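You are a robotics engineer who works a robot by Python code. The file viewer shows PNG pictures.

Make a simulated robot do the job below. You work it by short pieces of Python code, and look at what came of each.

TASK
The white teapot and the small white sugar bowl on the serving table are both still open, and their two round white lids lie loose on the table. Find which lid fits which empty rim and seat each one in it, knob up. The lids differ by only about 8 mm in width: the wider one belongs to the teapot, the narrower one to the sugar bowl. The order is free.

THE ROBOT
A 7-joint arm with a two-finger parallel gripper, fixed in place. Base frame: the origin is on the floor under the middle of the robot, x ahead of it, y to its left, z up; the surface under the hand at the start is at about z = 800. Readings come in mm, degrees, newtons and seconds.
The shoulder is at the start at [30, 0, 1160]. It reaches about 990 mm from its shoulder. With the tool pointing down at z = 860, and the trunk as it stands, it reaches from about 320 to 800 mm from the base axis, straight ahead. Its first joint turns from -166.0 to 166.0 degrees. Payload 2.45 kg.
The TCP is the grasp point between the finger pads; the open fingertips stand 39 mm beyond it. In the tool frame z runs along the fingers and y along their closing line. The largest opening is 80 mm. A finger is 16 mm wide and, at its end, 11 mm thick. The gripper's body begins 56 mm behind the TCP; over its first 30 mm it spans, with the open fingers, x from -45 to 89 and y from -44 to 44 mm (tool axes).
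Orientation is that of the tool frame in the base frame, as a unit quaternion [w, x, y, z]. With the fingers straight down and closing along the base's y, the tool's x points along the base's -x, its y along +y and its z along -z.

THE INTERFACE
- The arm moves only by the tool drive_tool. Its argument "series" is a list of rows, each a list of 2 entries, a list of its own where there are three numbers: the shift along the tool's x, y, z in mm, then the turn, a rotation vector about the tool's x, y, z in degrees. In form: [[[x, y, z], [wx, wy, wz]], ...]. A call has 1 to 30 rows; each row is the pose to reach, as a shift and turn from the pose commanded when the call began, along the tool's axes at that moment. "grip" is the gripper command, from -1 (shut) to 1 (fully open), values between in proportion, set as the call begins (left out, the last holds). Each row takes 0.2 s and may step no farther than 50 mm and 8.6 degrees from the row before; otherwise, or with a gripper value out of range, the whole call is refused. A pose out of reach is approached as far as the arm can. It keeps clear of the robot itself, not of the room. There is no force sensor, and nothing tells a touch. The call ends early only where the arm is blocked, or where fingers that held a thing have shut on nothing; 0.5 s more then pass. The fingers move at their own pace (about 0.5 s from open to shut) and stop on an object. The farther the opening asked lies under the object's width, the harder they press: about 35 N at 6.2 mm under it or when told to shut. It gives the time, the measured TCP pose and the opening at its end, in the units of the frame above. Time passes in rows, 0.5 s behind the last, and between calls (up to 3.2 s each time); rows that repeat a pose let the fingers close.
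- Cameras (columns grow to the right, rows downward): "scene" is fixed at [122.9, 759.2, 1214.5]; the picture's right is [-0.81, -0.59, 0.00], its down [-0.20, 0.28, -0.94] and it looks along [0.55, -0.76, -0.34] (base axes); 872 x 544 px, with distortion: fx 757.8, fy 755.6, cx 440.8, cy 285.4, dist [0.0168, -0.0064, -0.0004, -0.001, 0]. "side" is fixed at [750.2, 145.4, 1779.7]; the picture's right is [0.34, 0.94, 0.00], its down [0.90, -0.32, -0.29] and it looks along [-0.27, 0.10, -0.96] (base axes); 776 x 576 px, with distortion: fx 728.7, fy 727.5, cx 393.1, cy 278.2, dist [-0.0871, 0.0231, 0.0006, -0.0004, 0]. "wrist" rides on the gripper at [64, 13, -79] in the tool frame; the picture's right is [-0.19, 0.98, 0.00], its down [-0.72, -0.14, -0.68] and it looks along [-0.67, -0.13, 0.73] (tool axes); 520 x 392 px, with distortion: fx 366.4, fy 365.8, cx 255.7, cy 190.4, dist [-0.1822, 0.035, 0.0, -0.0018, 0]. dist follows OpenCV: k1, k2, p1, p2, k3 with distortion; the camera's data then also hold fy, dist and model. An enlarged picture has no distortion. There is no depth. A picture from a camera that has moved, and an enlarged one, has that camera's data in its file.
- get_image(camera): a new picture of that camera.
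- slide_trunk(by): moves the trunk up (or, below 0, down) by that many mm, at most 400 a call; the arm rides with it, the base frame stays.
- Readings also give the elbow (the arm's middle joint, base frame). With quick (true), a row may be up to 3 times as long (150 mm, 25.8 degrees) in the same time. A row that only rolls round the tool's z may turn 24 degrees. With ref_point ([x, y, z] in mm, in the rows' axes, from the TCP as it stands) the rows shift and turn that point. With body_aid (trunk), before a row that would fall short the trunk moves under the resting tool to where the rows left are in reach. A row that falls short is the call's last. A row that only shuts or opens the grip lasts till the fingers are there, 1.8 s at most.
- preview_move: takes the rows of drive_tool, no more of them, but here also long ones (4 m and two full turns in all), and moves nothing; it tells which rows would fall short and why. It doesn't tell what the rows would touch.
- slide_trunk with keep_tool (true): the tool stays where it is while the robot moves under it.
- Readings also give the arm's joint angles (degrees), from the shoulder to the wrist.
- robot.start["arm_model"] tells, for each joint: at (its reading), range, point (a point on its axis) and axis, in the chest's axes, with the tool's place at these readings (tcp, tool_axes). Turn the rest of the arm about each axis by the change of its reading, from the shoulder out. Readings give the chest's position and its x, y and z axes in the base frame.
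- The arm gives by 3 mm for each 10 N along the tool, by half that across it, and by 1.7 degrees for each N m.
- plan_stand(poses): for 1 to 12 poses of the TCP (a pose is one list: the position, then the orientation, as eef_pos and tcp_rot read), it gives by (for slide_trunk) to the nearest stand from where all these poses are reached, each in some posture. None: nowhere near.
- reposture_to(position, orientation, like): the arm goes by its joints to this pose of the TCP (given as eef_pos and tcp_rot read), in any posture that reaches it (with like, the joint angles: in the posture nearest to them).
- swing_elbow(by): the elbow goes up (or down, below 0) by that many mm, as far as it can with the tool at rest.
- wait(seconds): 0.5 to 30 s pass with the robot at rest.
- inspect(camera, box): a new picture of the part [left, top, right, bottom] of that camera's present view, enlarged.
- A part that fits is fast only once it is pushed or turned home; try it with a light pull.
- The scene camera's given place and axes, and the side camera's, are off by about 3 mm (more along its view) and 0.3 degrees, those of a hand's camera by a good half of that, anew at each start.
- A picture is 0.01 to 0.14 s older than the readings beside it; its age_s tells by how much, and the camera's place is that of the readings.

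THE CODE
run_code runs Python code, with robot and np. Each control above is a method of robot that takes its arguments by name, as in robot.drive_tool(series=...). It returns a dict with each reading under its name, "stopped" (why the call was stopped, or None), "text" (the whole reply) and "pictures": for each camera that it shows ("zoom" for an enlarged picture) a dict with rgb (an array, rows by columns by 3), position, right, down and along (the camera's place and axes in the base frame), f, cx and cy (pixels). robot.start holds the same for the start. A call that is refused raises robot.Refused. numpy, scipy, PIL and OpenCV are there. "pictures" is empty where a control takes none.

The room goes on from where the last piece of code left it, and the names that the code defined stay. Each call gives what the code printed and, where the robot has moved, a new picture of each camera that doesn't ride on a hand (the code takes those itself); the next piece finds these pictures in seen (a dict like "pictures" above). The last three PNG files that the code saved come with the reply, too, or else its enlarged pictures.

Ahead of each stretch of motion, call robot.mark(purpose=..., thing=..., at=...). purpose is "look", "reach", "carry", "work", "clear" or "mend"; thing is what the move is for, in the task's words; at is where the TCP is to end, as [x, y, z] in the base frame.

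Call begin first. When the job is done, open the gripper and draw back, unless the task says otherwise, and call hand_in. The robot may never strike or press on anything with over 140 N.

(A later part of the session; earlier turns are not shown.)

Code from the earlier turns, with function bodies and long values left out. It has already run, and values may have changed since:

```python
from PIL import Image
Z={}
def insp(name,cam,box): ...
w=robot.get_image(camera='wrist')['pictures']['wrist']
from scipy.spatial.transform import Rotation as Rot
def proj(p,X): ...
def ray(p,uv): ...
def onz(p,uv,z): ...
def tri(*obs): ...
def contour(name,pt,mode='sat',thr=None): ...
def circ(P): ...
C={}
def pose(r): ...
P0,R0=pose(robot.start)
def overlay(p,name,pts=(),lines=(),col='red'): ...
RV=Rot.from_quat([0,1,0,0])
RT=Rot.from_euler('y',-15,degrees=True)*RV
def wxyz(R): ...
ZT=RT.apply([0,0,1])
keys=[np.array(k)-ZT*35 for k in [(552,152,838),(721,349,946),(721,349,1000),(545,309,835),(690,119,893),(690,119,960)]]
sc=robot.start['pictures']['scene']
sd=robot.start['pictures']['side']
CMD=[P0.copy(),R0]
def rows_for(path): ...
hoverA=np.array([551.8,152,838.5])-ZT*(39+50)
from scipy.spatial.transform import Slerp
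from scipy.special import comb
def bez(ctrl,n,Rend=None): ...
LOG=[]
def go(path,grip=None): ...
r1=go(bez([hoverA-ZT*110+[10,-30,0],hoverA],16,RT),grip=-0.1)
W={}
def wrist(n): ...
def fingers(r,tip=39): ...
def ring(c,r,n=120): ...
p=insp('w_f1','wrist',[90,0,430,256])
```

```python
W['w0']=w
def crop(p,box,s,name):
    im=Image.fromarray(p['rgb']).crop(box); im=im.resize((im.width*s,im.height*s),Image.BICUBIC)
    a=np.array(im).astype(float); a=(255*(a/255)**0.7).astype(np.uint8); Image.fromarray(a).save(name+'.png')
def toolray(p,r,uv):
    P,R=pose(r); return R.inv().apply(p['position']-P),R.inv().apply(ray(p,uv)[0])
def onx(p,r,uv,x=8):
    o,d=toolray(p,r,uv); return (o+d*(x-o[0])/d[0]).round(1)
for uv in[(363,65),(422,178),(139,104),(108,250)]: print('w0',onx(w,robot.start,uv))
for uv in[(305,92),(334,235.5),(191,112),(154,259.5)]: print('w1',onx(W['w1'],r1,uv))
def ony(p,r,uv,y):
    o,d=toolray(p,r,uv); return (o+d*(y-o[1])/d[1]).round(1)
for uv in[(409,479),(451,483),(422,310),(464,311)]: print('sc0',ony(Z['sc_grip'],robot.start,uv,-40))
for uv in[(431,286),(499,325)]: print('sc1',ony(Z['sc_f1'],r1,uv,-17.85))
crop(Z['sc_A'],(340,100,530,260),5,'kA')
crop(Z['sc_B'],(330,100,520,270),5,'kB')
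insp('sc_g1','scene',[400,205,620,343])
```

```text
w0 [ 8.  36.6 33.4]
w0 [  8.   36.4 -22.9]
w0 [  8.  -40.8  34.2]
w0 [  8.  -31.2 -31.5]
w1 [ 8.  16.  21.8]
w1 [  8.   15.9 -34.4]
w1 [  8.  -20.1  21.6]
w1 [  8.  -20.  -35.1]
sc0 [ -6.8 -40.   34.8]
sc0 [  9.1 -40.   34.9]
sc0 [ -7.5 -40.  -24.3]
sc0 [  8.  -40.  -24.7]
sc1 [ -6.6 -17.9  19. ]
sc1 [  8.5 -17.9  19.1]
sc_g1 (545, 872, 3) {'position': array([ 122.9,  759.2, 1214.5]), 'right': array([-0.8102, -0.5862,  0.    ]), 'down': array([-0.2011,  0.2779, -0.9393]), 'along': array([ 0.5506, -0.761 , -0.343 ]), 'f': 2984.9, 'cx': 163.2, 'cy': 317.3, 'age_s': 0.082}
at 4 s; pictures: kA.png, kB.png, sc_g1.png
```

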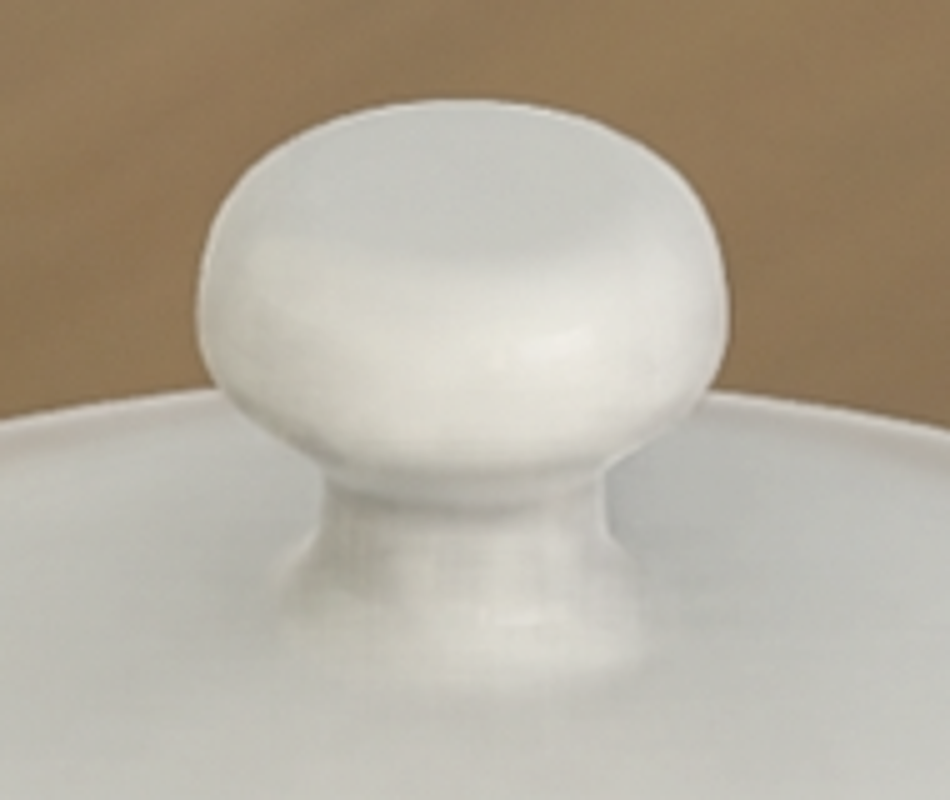

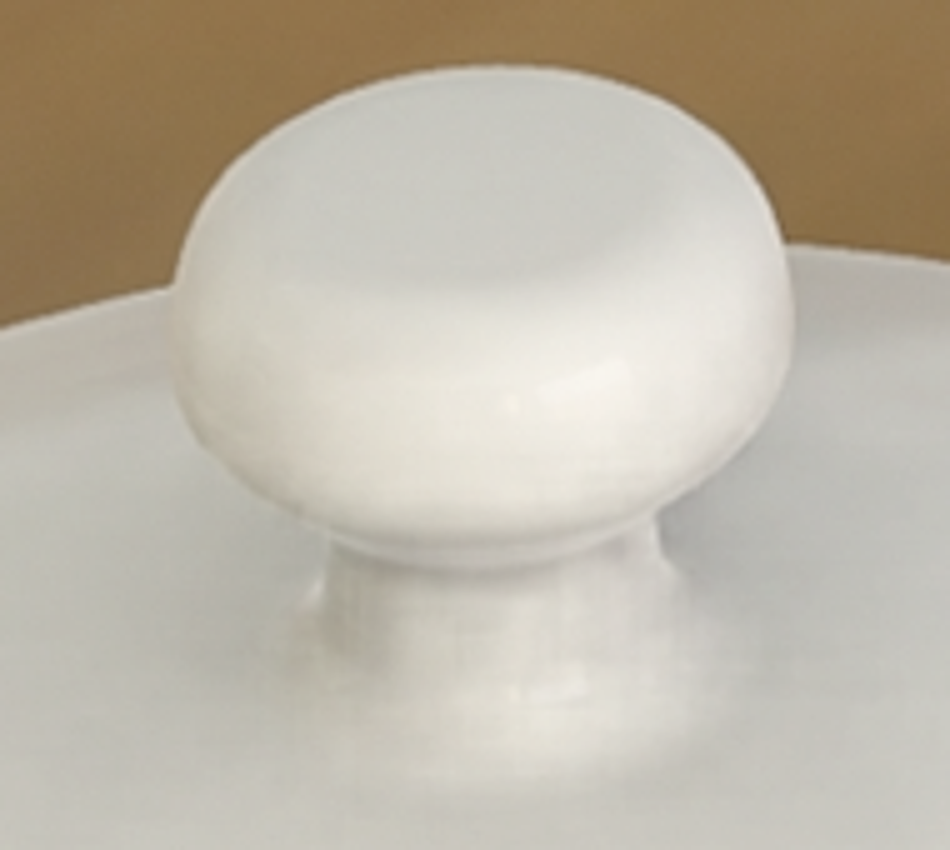

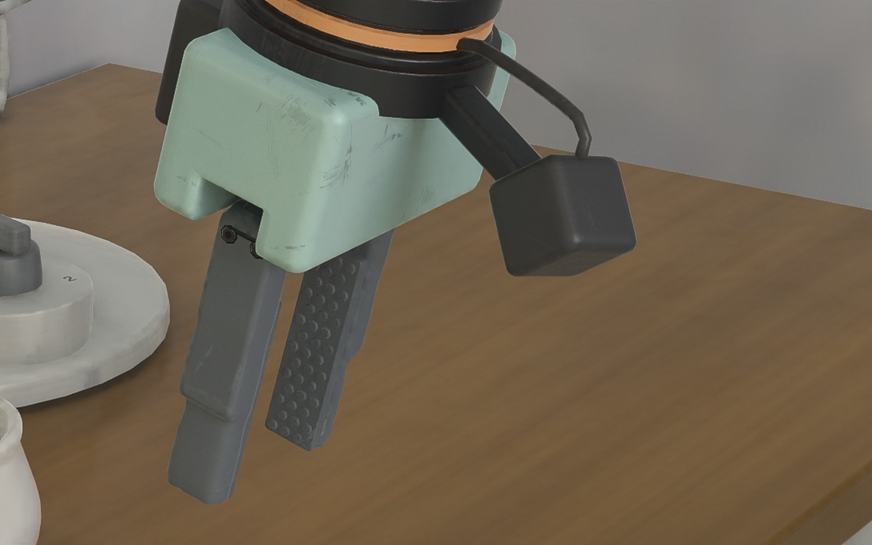

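```python
def ony_w(p,uv,y):
    d=ray(p,uv)[0]; return p['position']+d*(y-p['position'][1])/d[1]
k=ony_w(Z['sc_A'],(432.6,162),153.2); print('scene knob',k,'tcp',k-RT.apply([1,0,6.5]))
P1,R1=pose(r1)
# side: finger tip front inner corners
for uv,y in[((311,303),-17.85),((482,241),17.85)]:
    X=P1+R1.apply([-8,y,22]); print('side',X.round(1),onz(Z['sd_f1'],uv,X[2]).round(1))
print('side knob',onz(Z['sd_f1'],(435,371),836))
print('wrist knob',onz(Z['w_f1'],(251,81),837))
print('w+scene',tri((Z['w_f1'],(251,81)),(Z['sc_A'],(432.6,160))))
print('w+side',tri((Z['w_f1'],(251,81)),(Z['sd_f1'],(435,371))))
```

```text
scene knob [549.08230004 153.2        839.8822566 ] tcp [548.36590208 153.2        846.41959352]
side [543.  134.3 906.3] [[545.  133.1 906.3]]
side [542.9 170.  906.4] [[544.5 170.4 906.4]]
side knob [[552.25189992 153.13610491 836.        ]]
wrist knob [[551.45766956 151.33613709 837.        ]]
w+scene (array([550.10646641, 151.54625473, 839.20896991]), [np.float64(0.1444340817366523), np.float64(0.14443408173663952)])
w+side (array([552.17295044, 152.19863183, 836.08674136]), [np.float64(0.9417035762276501), np.float64(0.941703576227573)])
at 4 s; pictures: none, as the robot has not moved
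```

```python
gA=np.array([548.2,153.2,846.0])
robot.mark(purpose='reach',thing='wider lid (teapot lid)',at=gA.tolist())
r2=go(bez([gA],7),grip=27.5/40-1)
wrist('w2')
p=insp('sc_f2','scene',[378,333,523,424]); overlay(p,'sc_f2',lines=fingers(r2,16))
p=insp('sd_f2','side',[284,303,414,399])
```

```text
clock: 5.9
eef_pos: [549.2, 151.6, 846.7]
tcp_rot: [0.128, -0.001, 0.992, 0.001]
opening: 27.7
joint angles: [-22.4, 50.6, -5.2, 111.7, -12.2, 4.0, 31.5]
elbow: [344.8, 126.2, 1388.7]
joints allow a turn about the tool's z of: [220.0, -260.0]
trunk travel left (down, up): [-189.0, 351.0]
chest position: [-0.2, 0.9, 1159.8]
chest axes: [[1.0, -0.0002, -0.0002], [0.0002, 1.0, -0.0001], [0.0002, 0.0001, 1.0]]
cmd [548.2 153.2 846. ] err [ 1.  -1.6  0.7] [0.1  0.3  0.13]
sc_f2 (545, 872, 3) {'position': array([ 122.9,  759.2, 1214.5]), 'right': array([-0.8102, -0.5862,  0.    ]), 'down': array([-0.2011,  0.2779, -0.9393]), 'along': array([ 0.5506, -0.761 , -0.343 ]), 'f': 4528.5, 'cx': 378.0, 'cy': -285.4, 'age_s': 0.083}
sd_f2 (577, 776, 3) {'position': array([ 750.2,  145.4, 1779.7]), 'right': array([0.3381, 0.9411, 0.    ]), 'down': array([ 0.9013, -0.3238, -0.2877]), 'along': array([-0.2708,  0.0973, -0.9577]), 'f': 4333.5, 'cx': 651.3, 'cy': -146.6, 'age_s': 0.082}
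at 6 s; pictures: scene, side, w2.png, sc_f2.png, sd_f2.png
```

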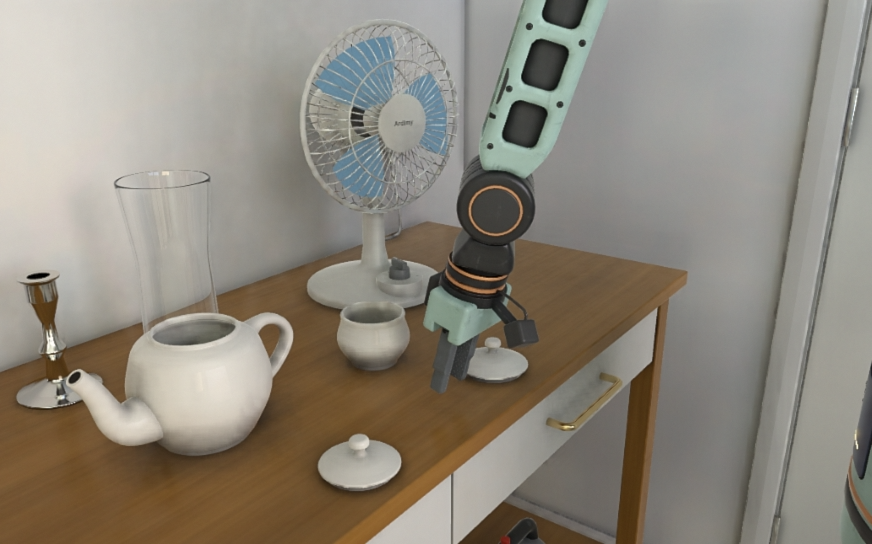

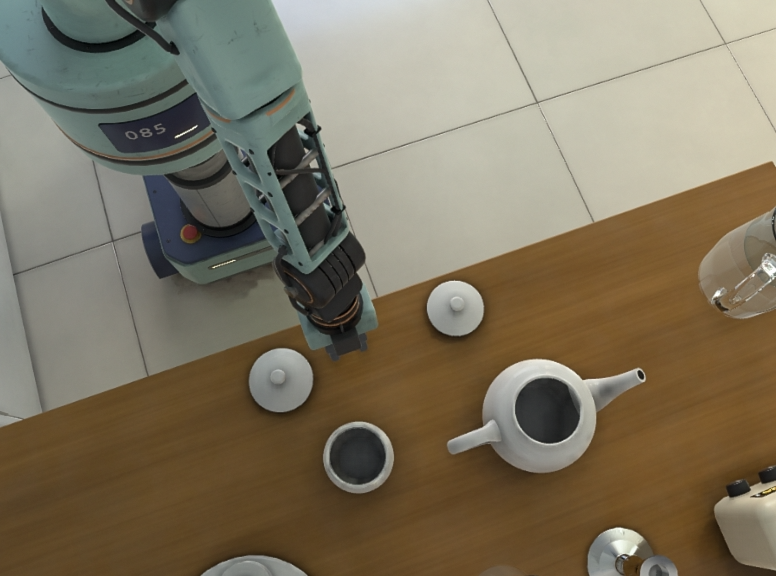

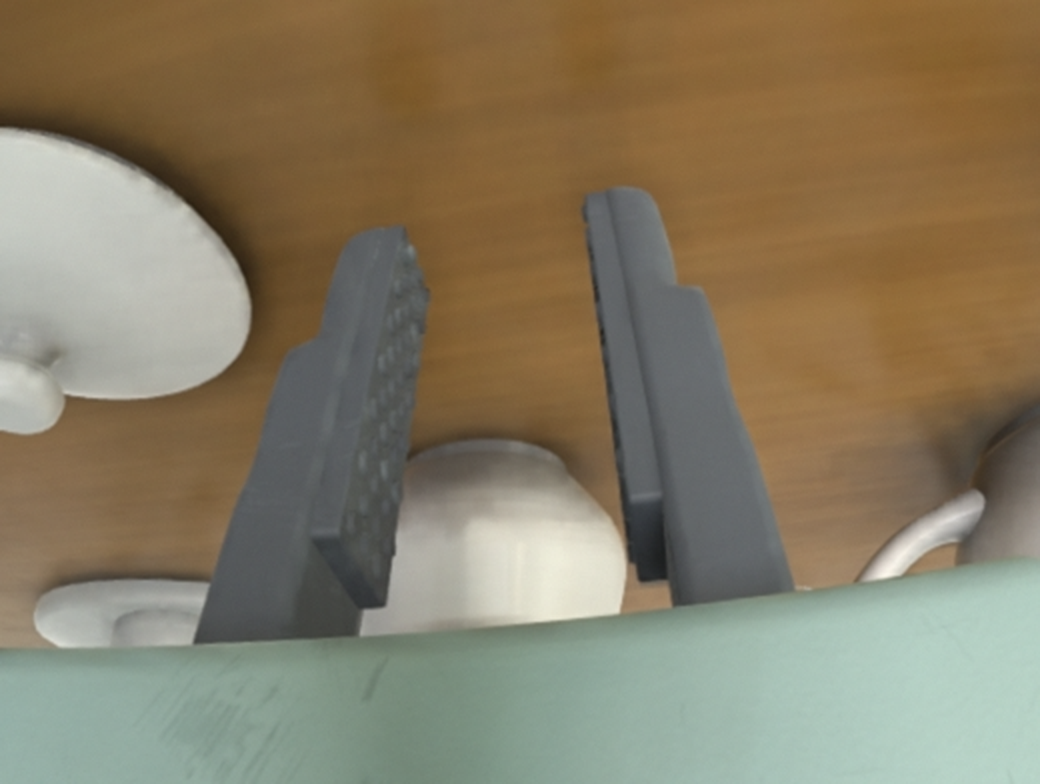

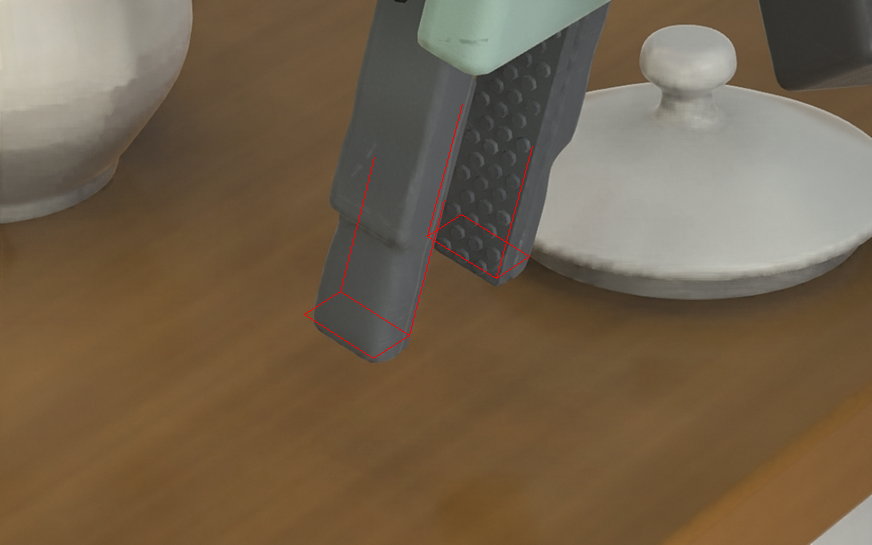

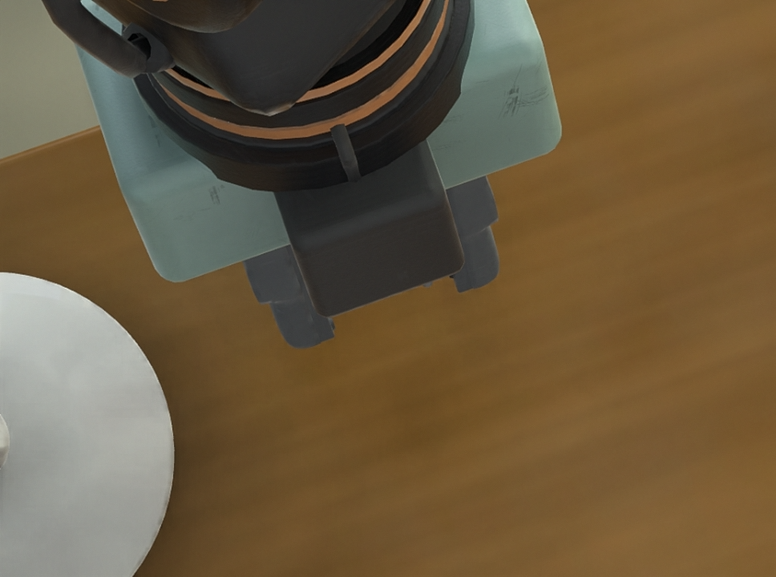

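```python
insp('sd_B2','side',[390,260,520,356]);insp('sd_tea2','side',[480,360,615,460]);insp('sd_bowl2','side',[293,407,428,507])
insp('sd_A2','side',[216,332,346,428]);insp('sc_A2','scene',[420,315,565,406])
for n,pt,md,thr,z in [('sd_A2',(388,380),'sat',None,810),('sd_B2',(388,380),'sat',None,810),('sd_tea2',(380,290),'d',125,910),('sd_bowl2',(380,290),'d',115,860)]:
    C[n]=contour(n,pt,md,thr); print(n,circ(onz(Z[n],C[n],z)))
for uv in[(433,249),(499,287)]: print('sc2',ony(Z['sc_f2'],r2,uv,-13.85))
P2,R2=pose(r2)
for uv,y in[((334,336),-13.85),((459,292),13.85)]:
    X=P2+R2.apply([-8,y,20]); print('side',X.round(1),onz(Z['sd_f2'],uv,X[2]).round(1))
for uv in[(293,98),(315.5,248.5),(202,113.5),(170,267)]: print('w2',onx(W['w2'],r2,uv))
```

```text
sd_B2 (577, 776, 3) {'position': array([ 750.2,  145.4, 1779.7]), 'right': array([0.3381, 0.9411, 0.    ]), 'down': array([ 0.9013, -0.3238, -0.2877]), 'along': array([-0.2708,  0.0973, -0.9577]), 'f': 4333.5, 'cx': 18.5, 'cy': 110.4, 'age_s': 0.082}
sd_tea2 (577, 776, 3) {'position': array([ 750.2,  145.4, 1779.7]), 'right': array([0.3381, 0.9411, 0.    ]), 'down': array([ 0.9013, -0.3238, -0.2877]), 'along': array([-0.2708,  0.0973, -0.9577]), 'f': 4103.8, 'cx': -490.6, 'cy': -462.3, 'age_s': 0.082}
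sd_bowl2 (577, 776, 3) {'position': array([ 750.2,  145.4, 1779.7]), 'right': array([0.3381, 0.9411, 0.    ]), 'down': array([ 0.9013, -0.3238, -0.2877]), 'along': array([-0.2708,  0.0973, -0.9577]), 'f': 4124.5, 'cx': 574.1, 'cy': -732.3, 'age_s': 0.082}
sd_A2 (577, 776, 3) {'position': array([ 750.2,  145.4, 1779.7]), 'right': array([0.3381, 0.9411, 0.    ]), 'down': array([ 0.9013, -0.3238, -0.2877]), 'along': array([-0.2708,  0.0973, -0.9577]), 'f': 4301.9, 'cx': 1054.1, 'cy': -317.1, 'age_s': 0.082}
sc_A2 (545, 872, 3) {'position': array([ 122.9,  759.2, 1214.5]), 'right': array([-0.8102, -0.5862,  0.    ]), 'down': array([-0.2011,  0.2779, -0.9393]), 'along': array([ 0.5506, -0.761 , -0.343 ]), 'f': 4528.5, 'cx': 127.1, 'cy': -177.5, 'age_s': 0.083}
sd_A2 (array([558.99,  54.6 ,  43.07]), np.float64(0.07))
sd_B2 (array([545.03, 309.91,  39.22]), np.float64(0.09))
sd_tea2 (array([720.84, 351.29,  39.13]), np.float64(0.17))
sd_bowl2 (array([691.05, 120.21,  34.3 ]), np.float64(0.14))
sc2 [ -6.3 -13.9  17.9]
sc2 [  9.1 -13.9  17.4]
side [562.  137.8 829.4] [[562.8 138.  829.4]]
side [562.  165.5 829.4] [[562.8 167.3 829.4]]
w2 [ 8.  13.7 19.9]
w2 [  8.   13.7 -37.2]
w2 [  8. -15.  20.]
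w2 [  8.  -15.  -37.6]
at 6 s; pictures: sd_bowl2.png, sd_A2.png, sc_A2.png
```

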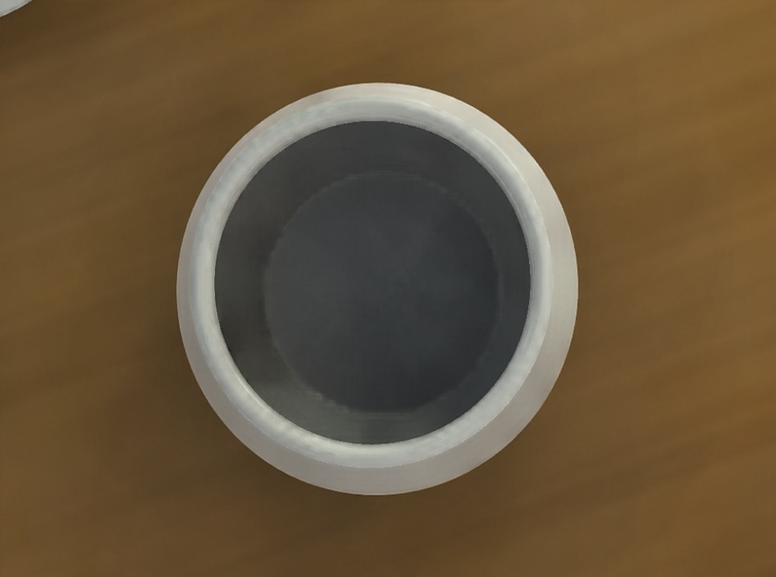

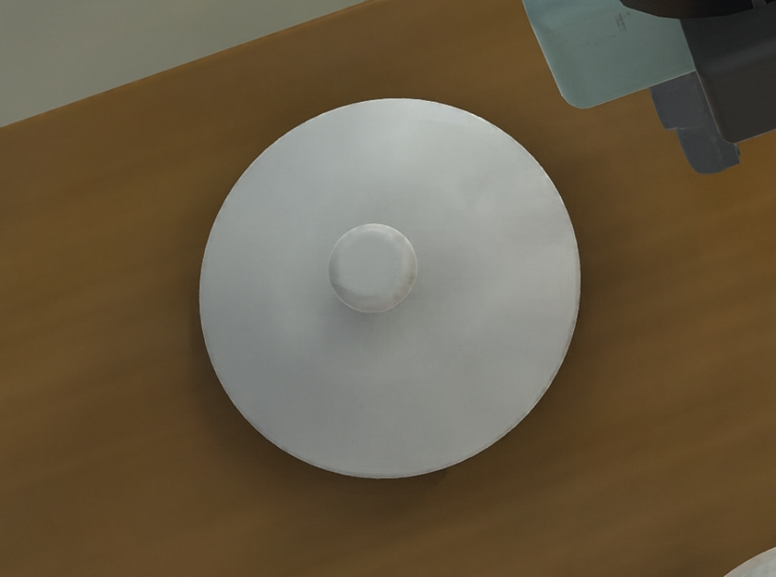

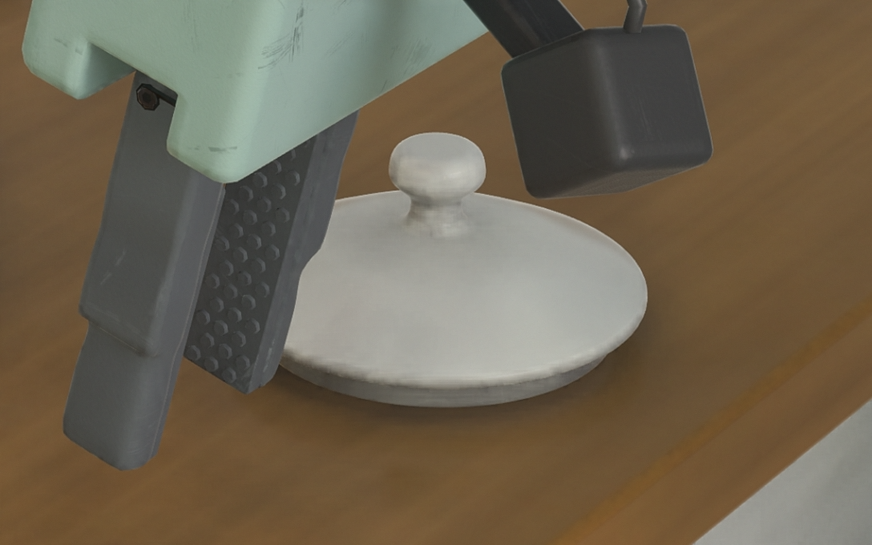

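```python
gA=np.array([554.9,55.0,846.0]); hA=gA-ZT*28
robot.mark(purpose='mend',thing='wider lid (teapot lid)',at=gA.tolist())
r3=go(bez([CMD[0]-ZT*45+[0,-10,0],hA-ZT*25+[0,15,0],hA],9))
wrist('w3')
p=insp('sc_f3','scene',[420,300,565,391]); overlay(p,'sc_f3',lines=fingers(r3,16))
p=insp('sd_f3','side',[216,332,346,428]); overlay(p,'sd_f3',lines=[ring((558.99,54.6,810),43.07)])
```

```text
clock: 8.1
eef_pos: [548.9, 53.7, 872.8]
tcp_rot: [0.128, -0.001, 0.992, 0.001]
opening: 27.7
joint angles: [-7.5, 45.7, -1.1, 116.7, -16.7, 3.2, 23.3]
elbow: [344.8, 42.8, 1415.6]
joints allow a turn about the tool's z of: [240.0, -250.0]
trunk travel left (down, up): [-189.0, 351.0]
chest position: [0.0, 0.8, 1159.7]
chest axes: [[1.0, -0.0002, -0.0004], [0.0002, 1.0, 0.0], [0.0004, 0.0, 1.0]]
cmd [547.65  55.   873.05] err [ 1.25 -1.3  -0.25] [0.1  0.3  0.13]
sc_f3 (545, 872, 3) {'position': array([ 122.9,  759.2, 1214.5]), 'right': array([-0.8102, -0.5862,  0.    ]), 'down': array([-0.2011,  0.2779, -0.9393]), 'along': array([ 0.5506, -0.761 , -0.343 ]), 'f': 4528.5, 'cx': 127.1, 'cy': -87.9, 'age_s': 0.072}
sd_f3 (577, 776, 3) {'position': array([ 750.2,  145.4, 1779.7]), 'right': array([0.3381, 0.9411, 0.    ]), 'down': array([ 0.9013, -0.3238, -0.2877]), 'along': array([-0.2708,  0.0973, -0.9577]), 'f': 4301.9, 'cx': 1054.1, 'cy': -317.1, 'age_s': 0.072}
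at 8 s; pictures: scene, side, w3.png, sc_f3.png, sd_f3.png
```

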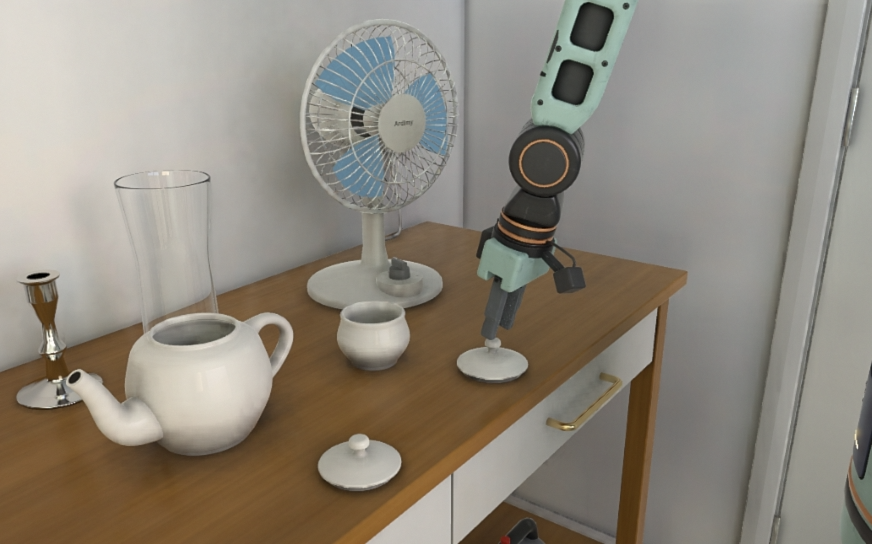

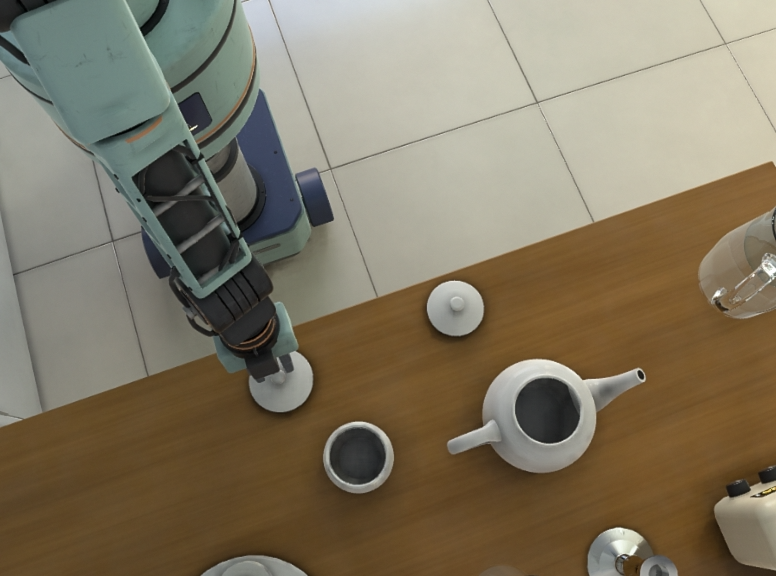

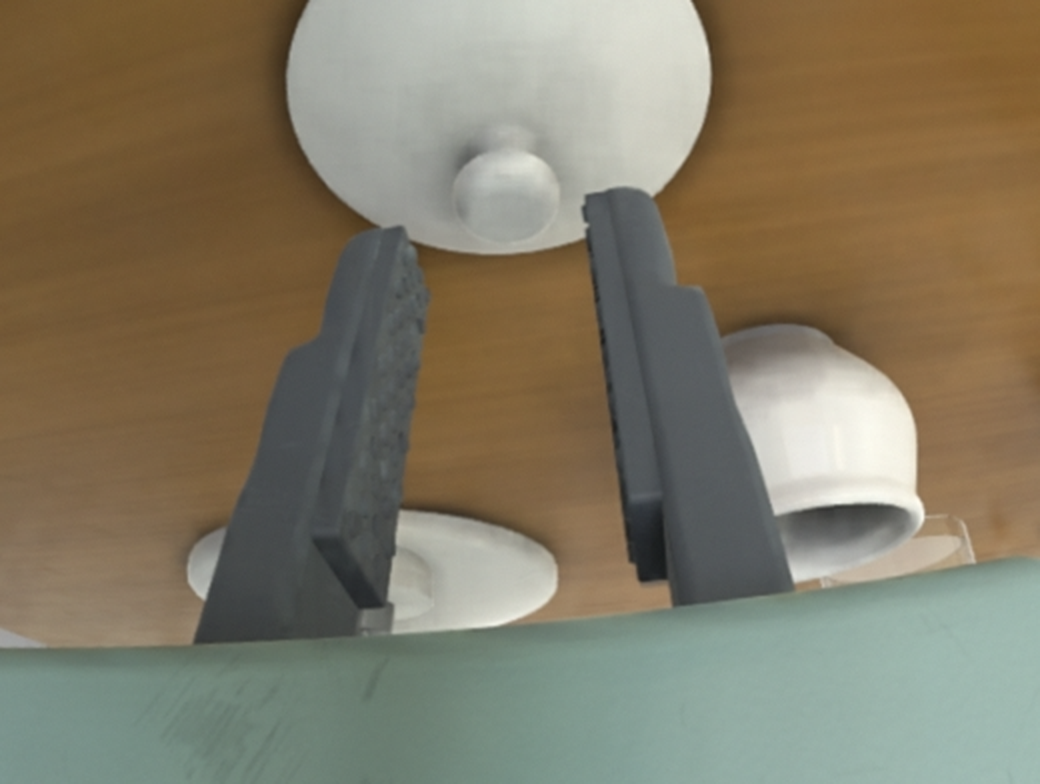

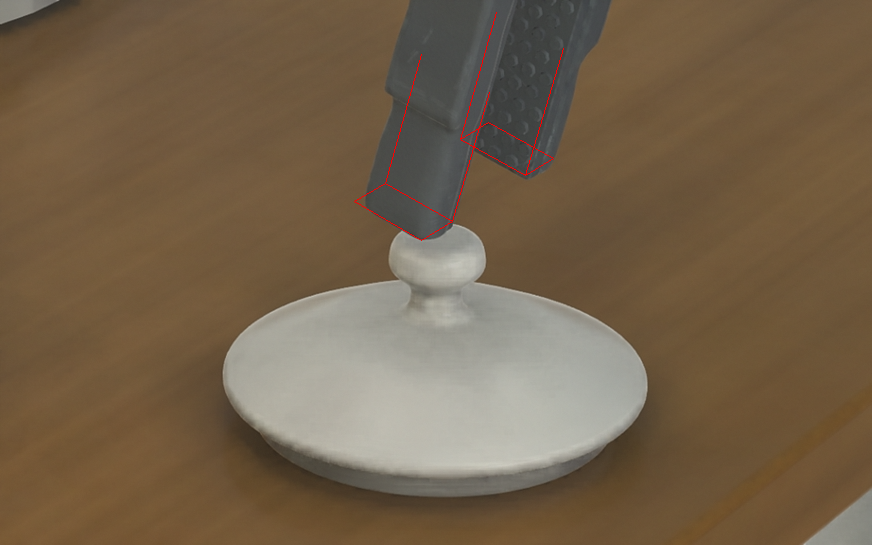

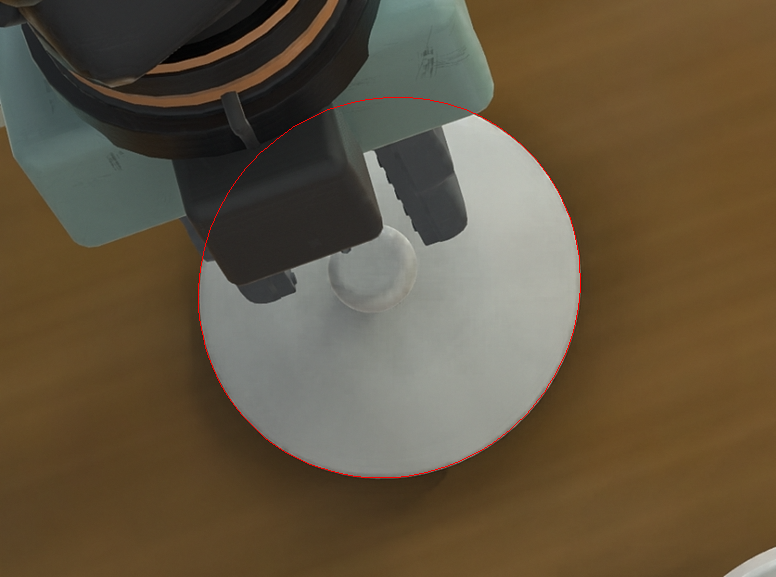

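```python
print(onx(W['w3'],r3,(253,97.5),0))
robot.mark(purpose='reach',thing='wider lid (teapot lid)',at=gA.tolist())
r4=go(bez([gA],4))
wrist('w4')
p=insp('sc_f4','scene',[420,300,565,391])
```

```text
[ 0.  -2.3 39.9]
clock: 9.2
eef_pos: [556.4, 55.2, 846.0]
tcp_rot: [0.128, -0.001, 0.992, 0.001]
opening: 27.7
joint angles: [-8.0, 49.8, -1.8, 114.1, -16.5, 1.5, 23.4]
elbow: [363.1, 43.8, 1391.4]
joints allow a turn about the tool's z of: [240.0, -260.0]
trunk travel left (down, up): [-189.0, 351.0]
chest position: [0.0, 0.8, 1159.8]
chest axes: [[1.0, -0.0002, -0.0004], [0.0002, 1.0, 0.0], [0.0004, 0.0, 1.0]]
cmd [554.9  55.  846. ] err [1.5 0.2 0. ] [0.1  0.3  0.13]
sc_f4 (545, 872, 3) {'position': array([ 122.9,  759.2, 1214.5]), 'right': array([-0.8102, -0.5862,  0.    ]), 'down': array([-0.2011,  0.2779, -0.9393]), 'along': array([ 0.5506, -0.761 , -0.343 ]), 'f': 4528.5, 'cx': 127.1, 'cy': -87.9, 'age_s': 0.084}
at 9 s; pictures: scene, side, w4.png, sc_f4.png
```

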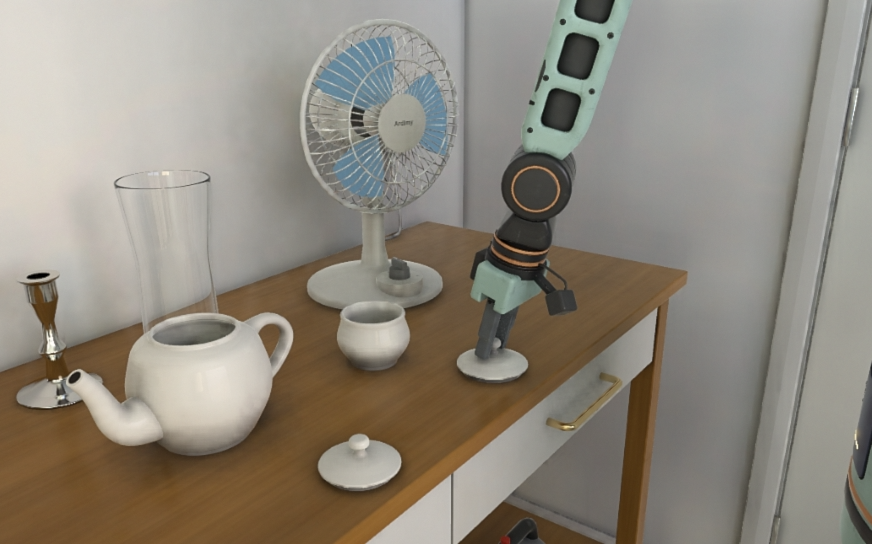

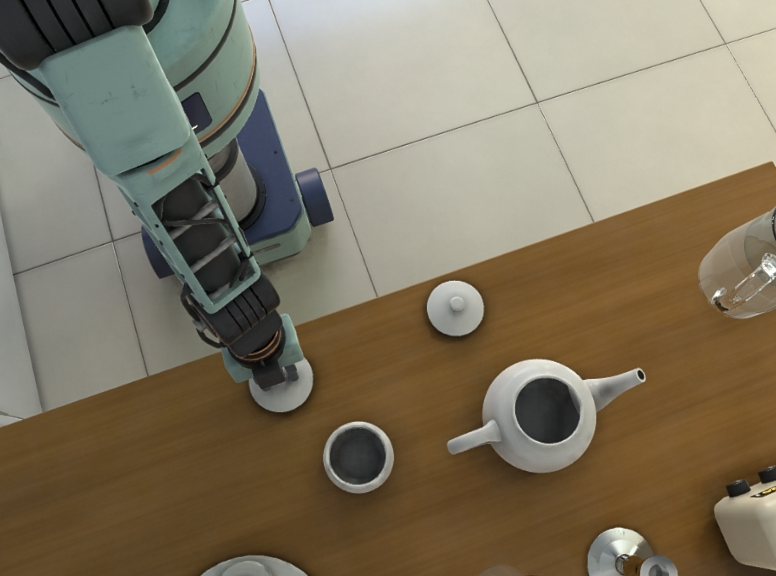

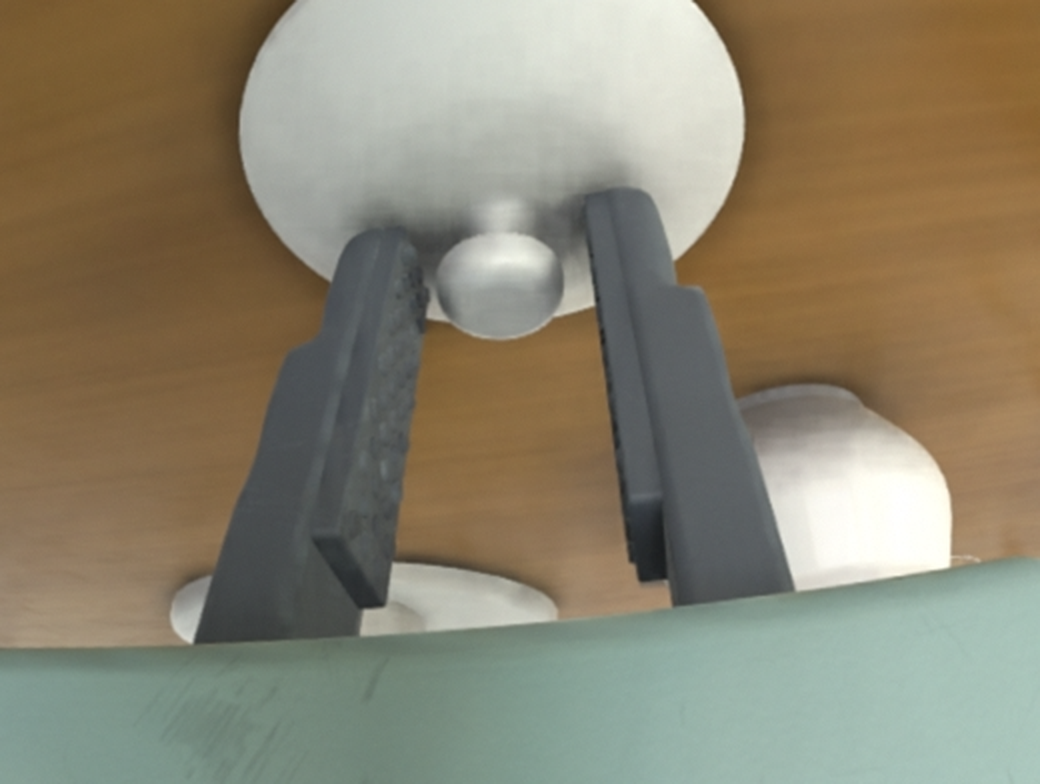

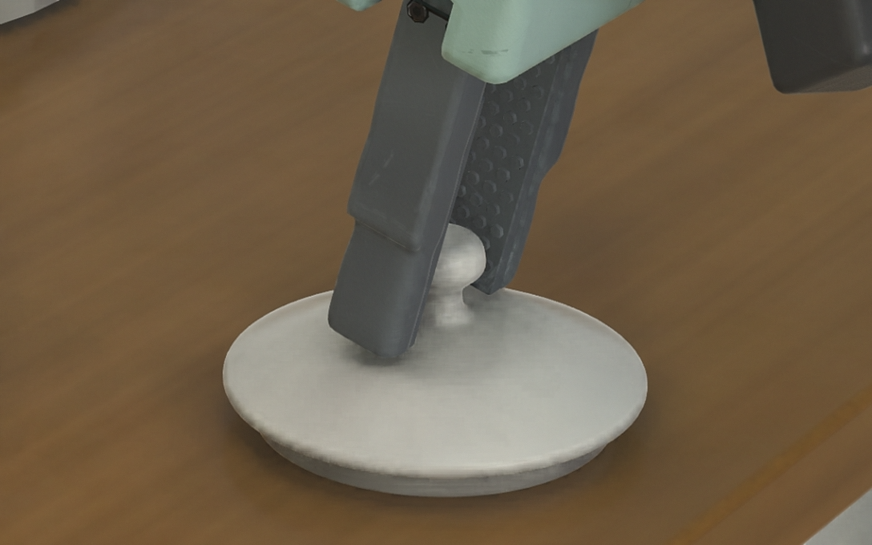

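```python
r5=go([(CMD[0],CMD[1])],grip=13/40-1)
wrist('w5')
p=insp('sc_f5','scene',[420,300,565,391])
p=insp('sd_f5','side',[216,332,346,428]); overlay(p,'sd_f5',lines=[ring((558.99,54.6,810),43.07)])
```

```text
clock: 10.7
eef_pos: [556.8, 55.3, 846.0]
tcp_rot: [0.128, -0.001, 0.992, 0.001]
opening: 19.2
joint angles: [-7.9, 49.8, -1.7, 114.0, -16.5, 1.7, 23.3]
elbow: [361.6, 43.4, 1390.1]
joints allow a turn about the tool's z of: [240.0, -260.0]
trunk travel left (down, up): [-189.0, 351.0]
chest position: [0.0, 0.9, 1159.7]
chest axes: [[1.0, -0.0002, -0.0004], [0.0002, 1.0, -0.0001], [0.0004, 0.0001, 1.0]]
cmd [554.9  55.  846. ] err [1.9 0.3 0. ] [0.1  0.3  0.13]
sc_f5 (545, 872, 3) {'position': array([ 122.9,  759.2, 1214.5]), 'right': array([-0.8102, -0.5862,  0.    ]), 'down': array([-0.2011,  0.2779, -0.9393]), 'along': array([ 0.5506, -0.761 , -0.343 ]), 'f': 4528.5, 'cx': 127.1, 'cy': -87.9, 'age_s': 0.076}
sd_f5 (577, 776, 3) {'position': array([ 750.2,  145.4, 1779.7]), 'right': array([0.3381, 0.9411, 0.    ]), 'down': array([ 0.9013, -0.3238, -0.2877]), 'along': array([-0.2708,  0.0973, -0.9577]), 'f': 4301.9, 'cx': 1054.1, 'cy': -317.1, 'age_s': 0.076}
at 11 s; pictures: scene, side, w5.png, sc_f5.png, sd_f5.png
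```

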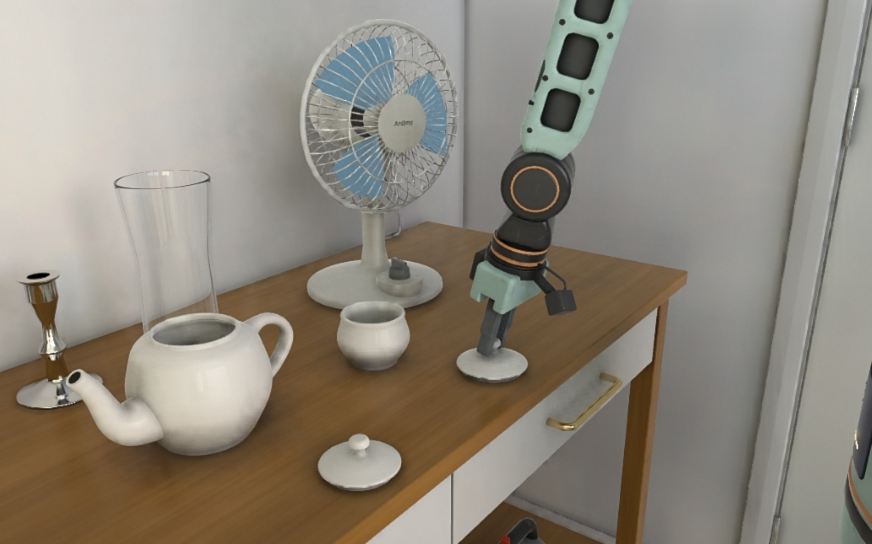

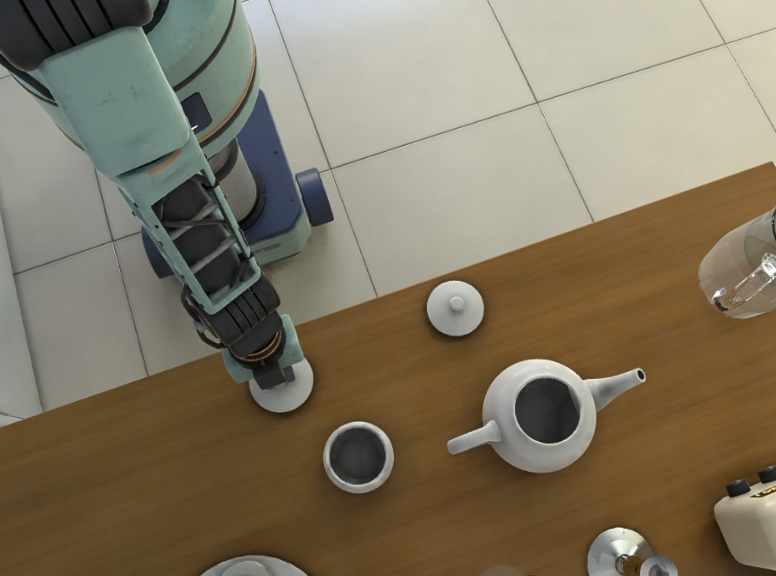

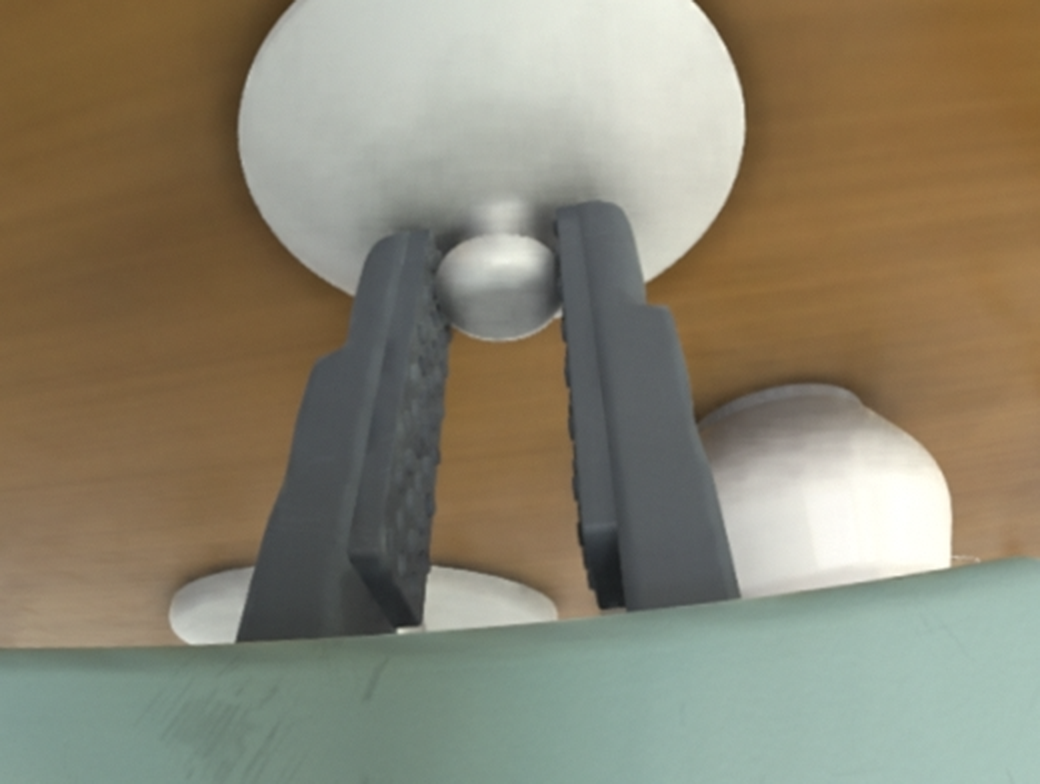

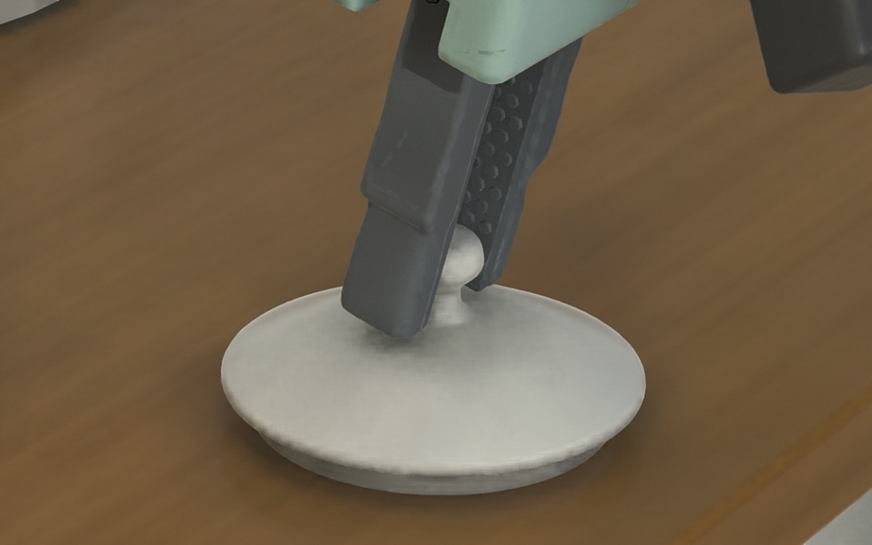

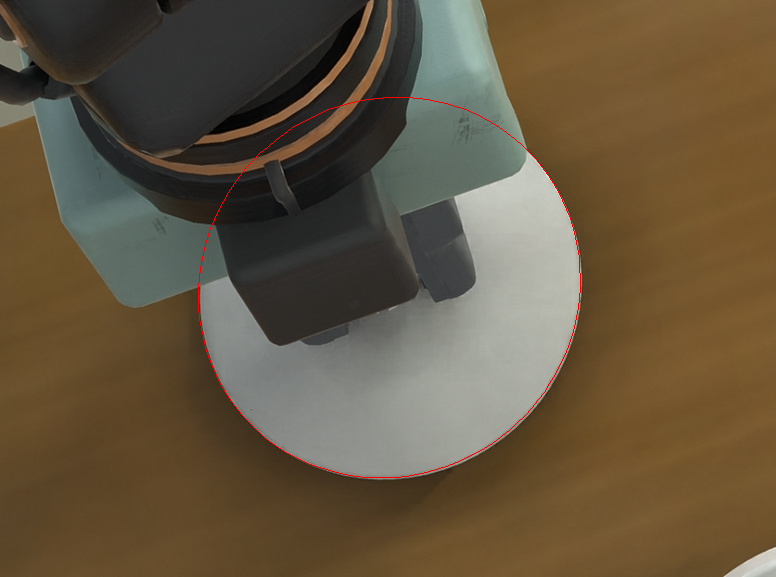

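```python
hT=np.array([716.6,350.3,976.0])
path=bez([[555,55,1010],[690,310,1050],hT],18)
print(np.array([p for p,_ in path]).round(0))
robot.mark(purpose='carry',thing='wider lid (teapot lid)',at=[716.6,350.3,955.0])
r6=go(path)
wrist('w6')
p=insp('sc_t6','scene',[120,268,270,362])
p=insp('sd_t6','side',[480,360,615,460])
```

```text
[[ 555.   55.  850.]
 [ 555.   56.  861.]
 [ 557.   58.  878.]
 [ 560.   65.  899.]
 [ 566.   77.  922.]
 [ 576.   94.  945.]
 [ 588.  117.  965.]
 [ 602.  144.  982.]
 [ 618.  173.  995.]
 [ 634.  203. 1005.]
 [ 651.  233. 1010.]
 [ 666.  262. 1012.]
 [ 681.  289. 1010.]
 [ 694.  312. 1004.]
 [ 704.  330.  996.]
 [ 711.  342.  987.]
 [ 715.  348.  979.]
 [ 717.  350.  976.]]
clock: 14.9
eef_pos: [715.4, 349.8, 975.7]
tcp_rot: [0.131, 0.0, 0.991, -0.002]
opening: 19.2
joint angles: [-27.1, 61.6, 4.0, 57.1, -14.5, 48.9, 36.9]
elbow: [364.1, 173.9, 1316.8]
joints allow a turn about the tool's z of: [160.0, -230.0]
trunk travel left (down, up): [-189.0, 351.0]
chest position: [0.2, 0.6, 1158.4]
chest axes: [[1.0, -0.0002, -0.0005], [0.0002, 1.0, -0.0002], [0.0005, 0.0002, 1.0]]
cmd [716.6 350.3 976. ] err [-1.2 -0.5 -0.3] [-0.23 -0.06 -0.03]
sc_t6 (545, 872, 3) {'position': array([ 122.9,  759.2, 1214.5]), 'right': array([-0.8102, -0.5862,  0.    ]), 'down': array([-0.2011,  0.2779, -0.9393]), 'along': array([ 0.5506, -0.761 , -0.343 ]), 'f': 4386.4, 'cx': 1854.1, 'cy': 100.5, 'age_s': 0.09}
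sd_t6 (577, 776, 3) {'position': array([ 750.2,  145.4, 1779.7]), 'right': array([0.3381, 0.9411, 0.    ]), 'down': array([ 0.9013, -0.3238, -0.2877]), 'along': array([-0.2708,  0.0973, -0.9577]), 'f': 4103.8, 'cx': -490.6, 'cy': -462.3, 'age_s': 0.09}
at 15 s; pictures: scene, side, w6.png, sc_t6.png, sd_t6.png
```

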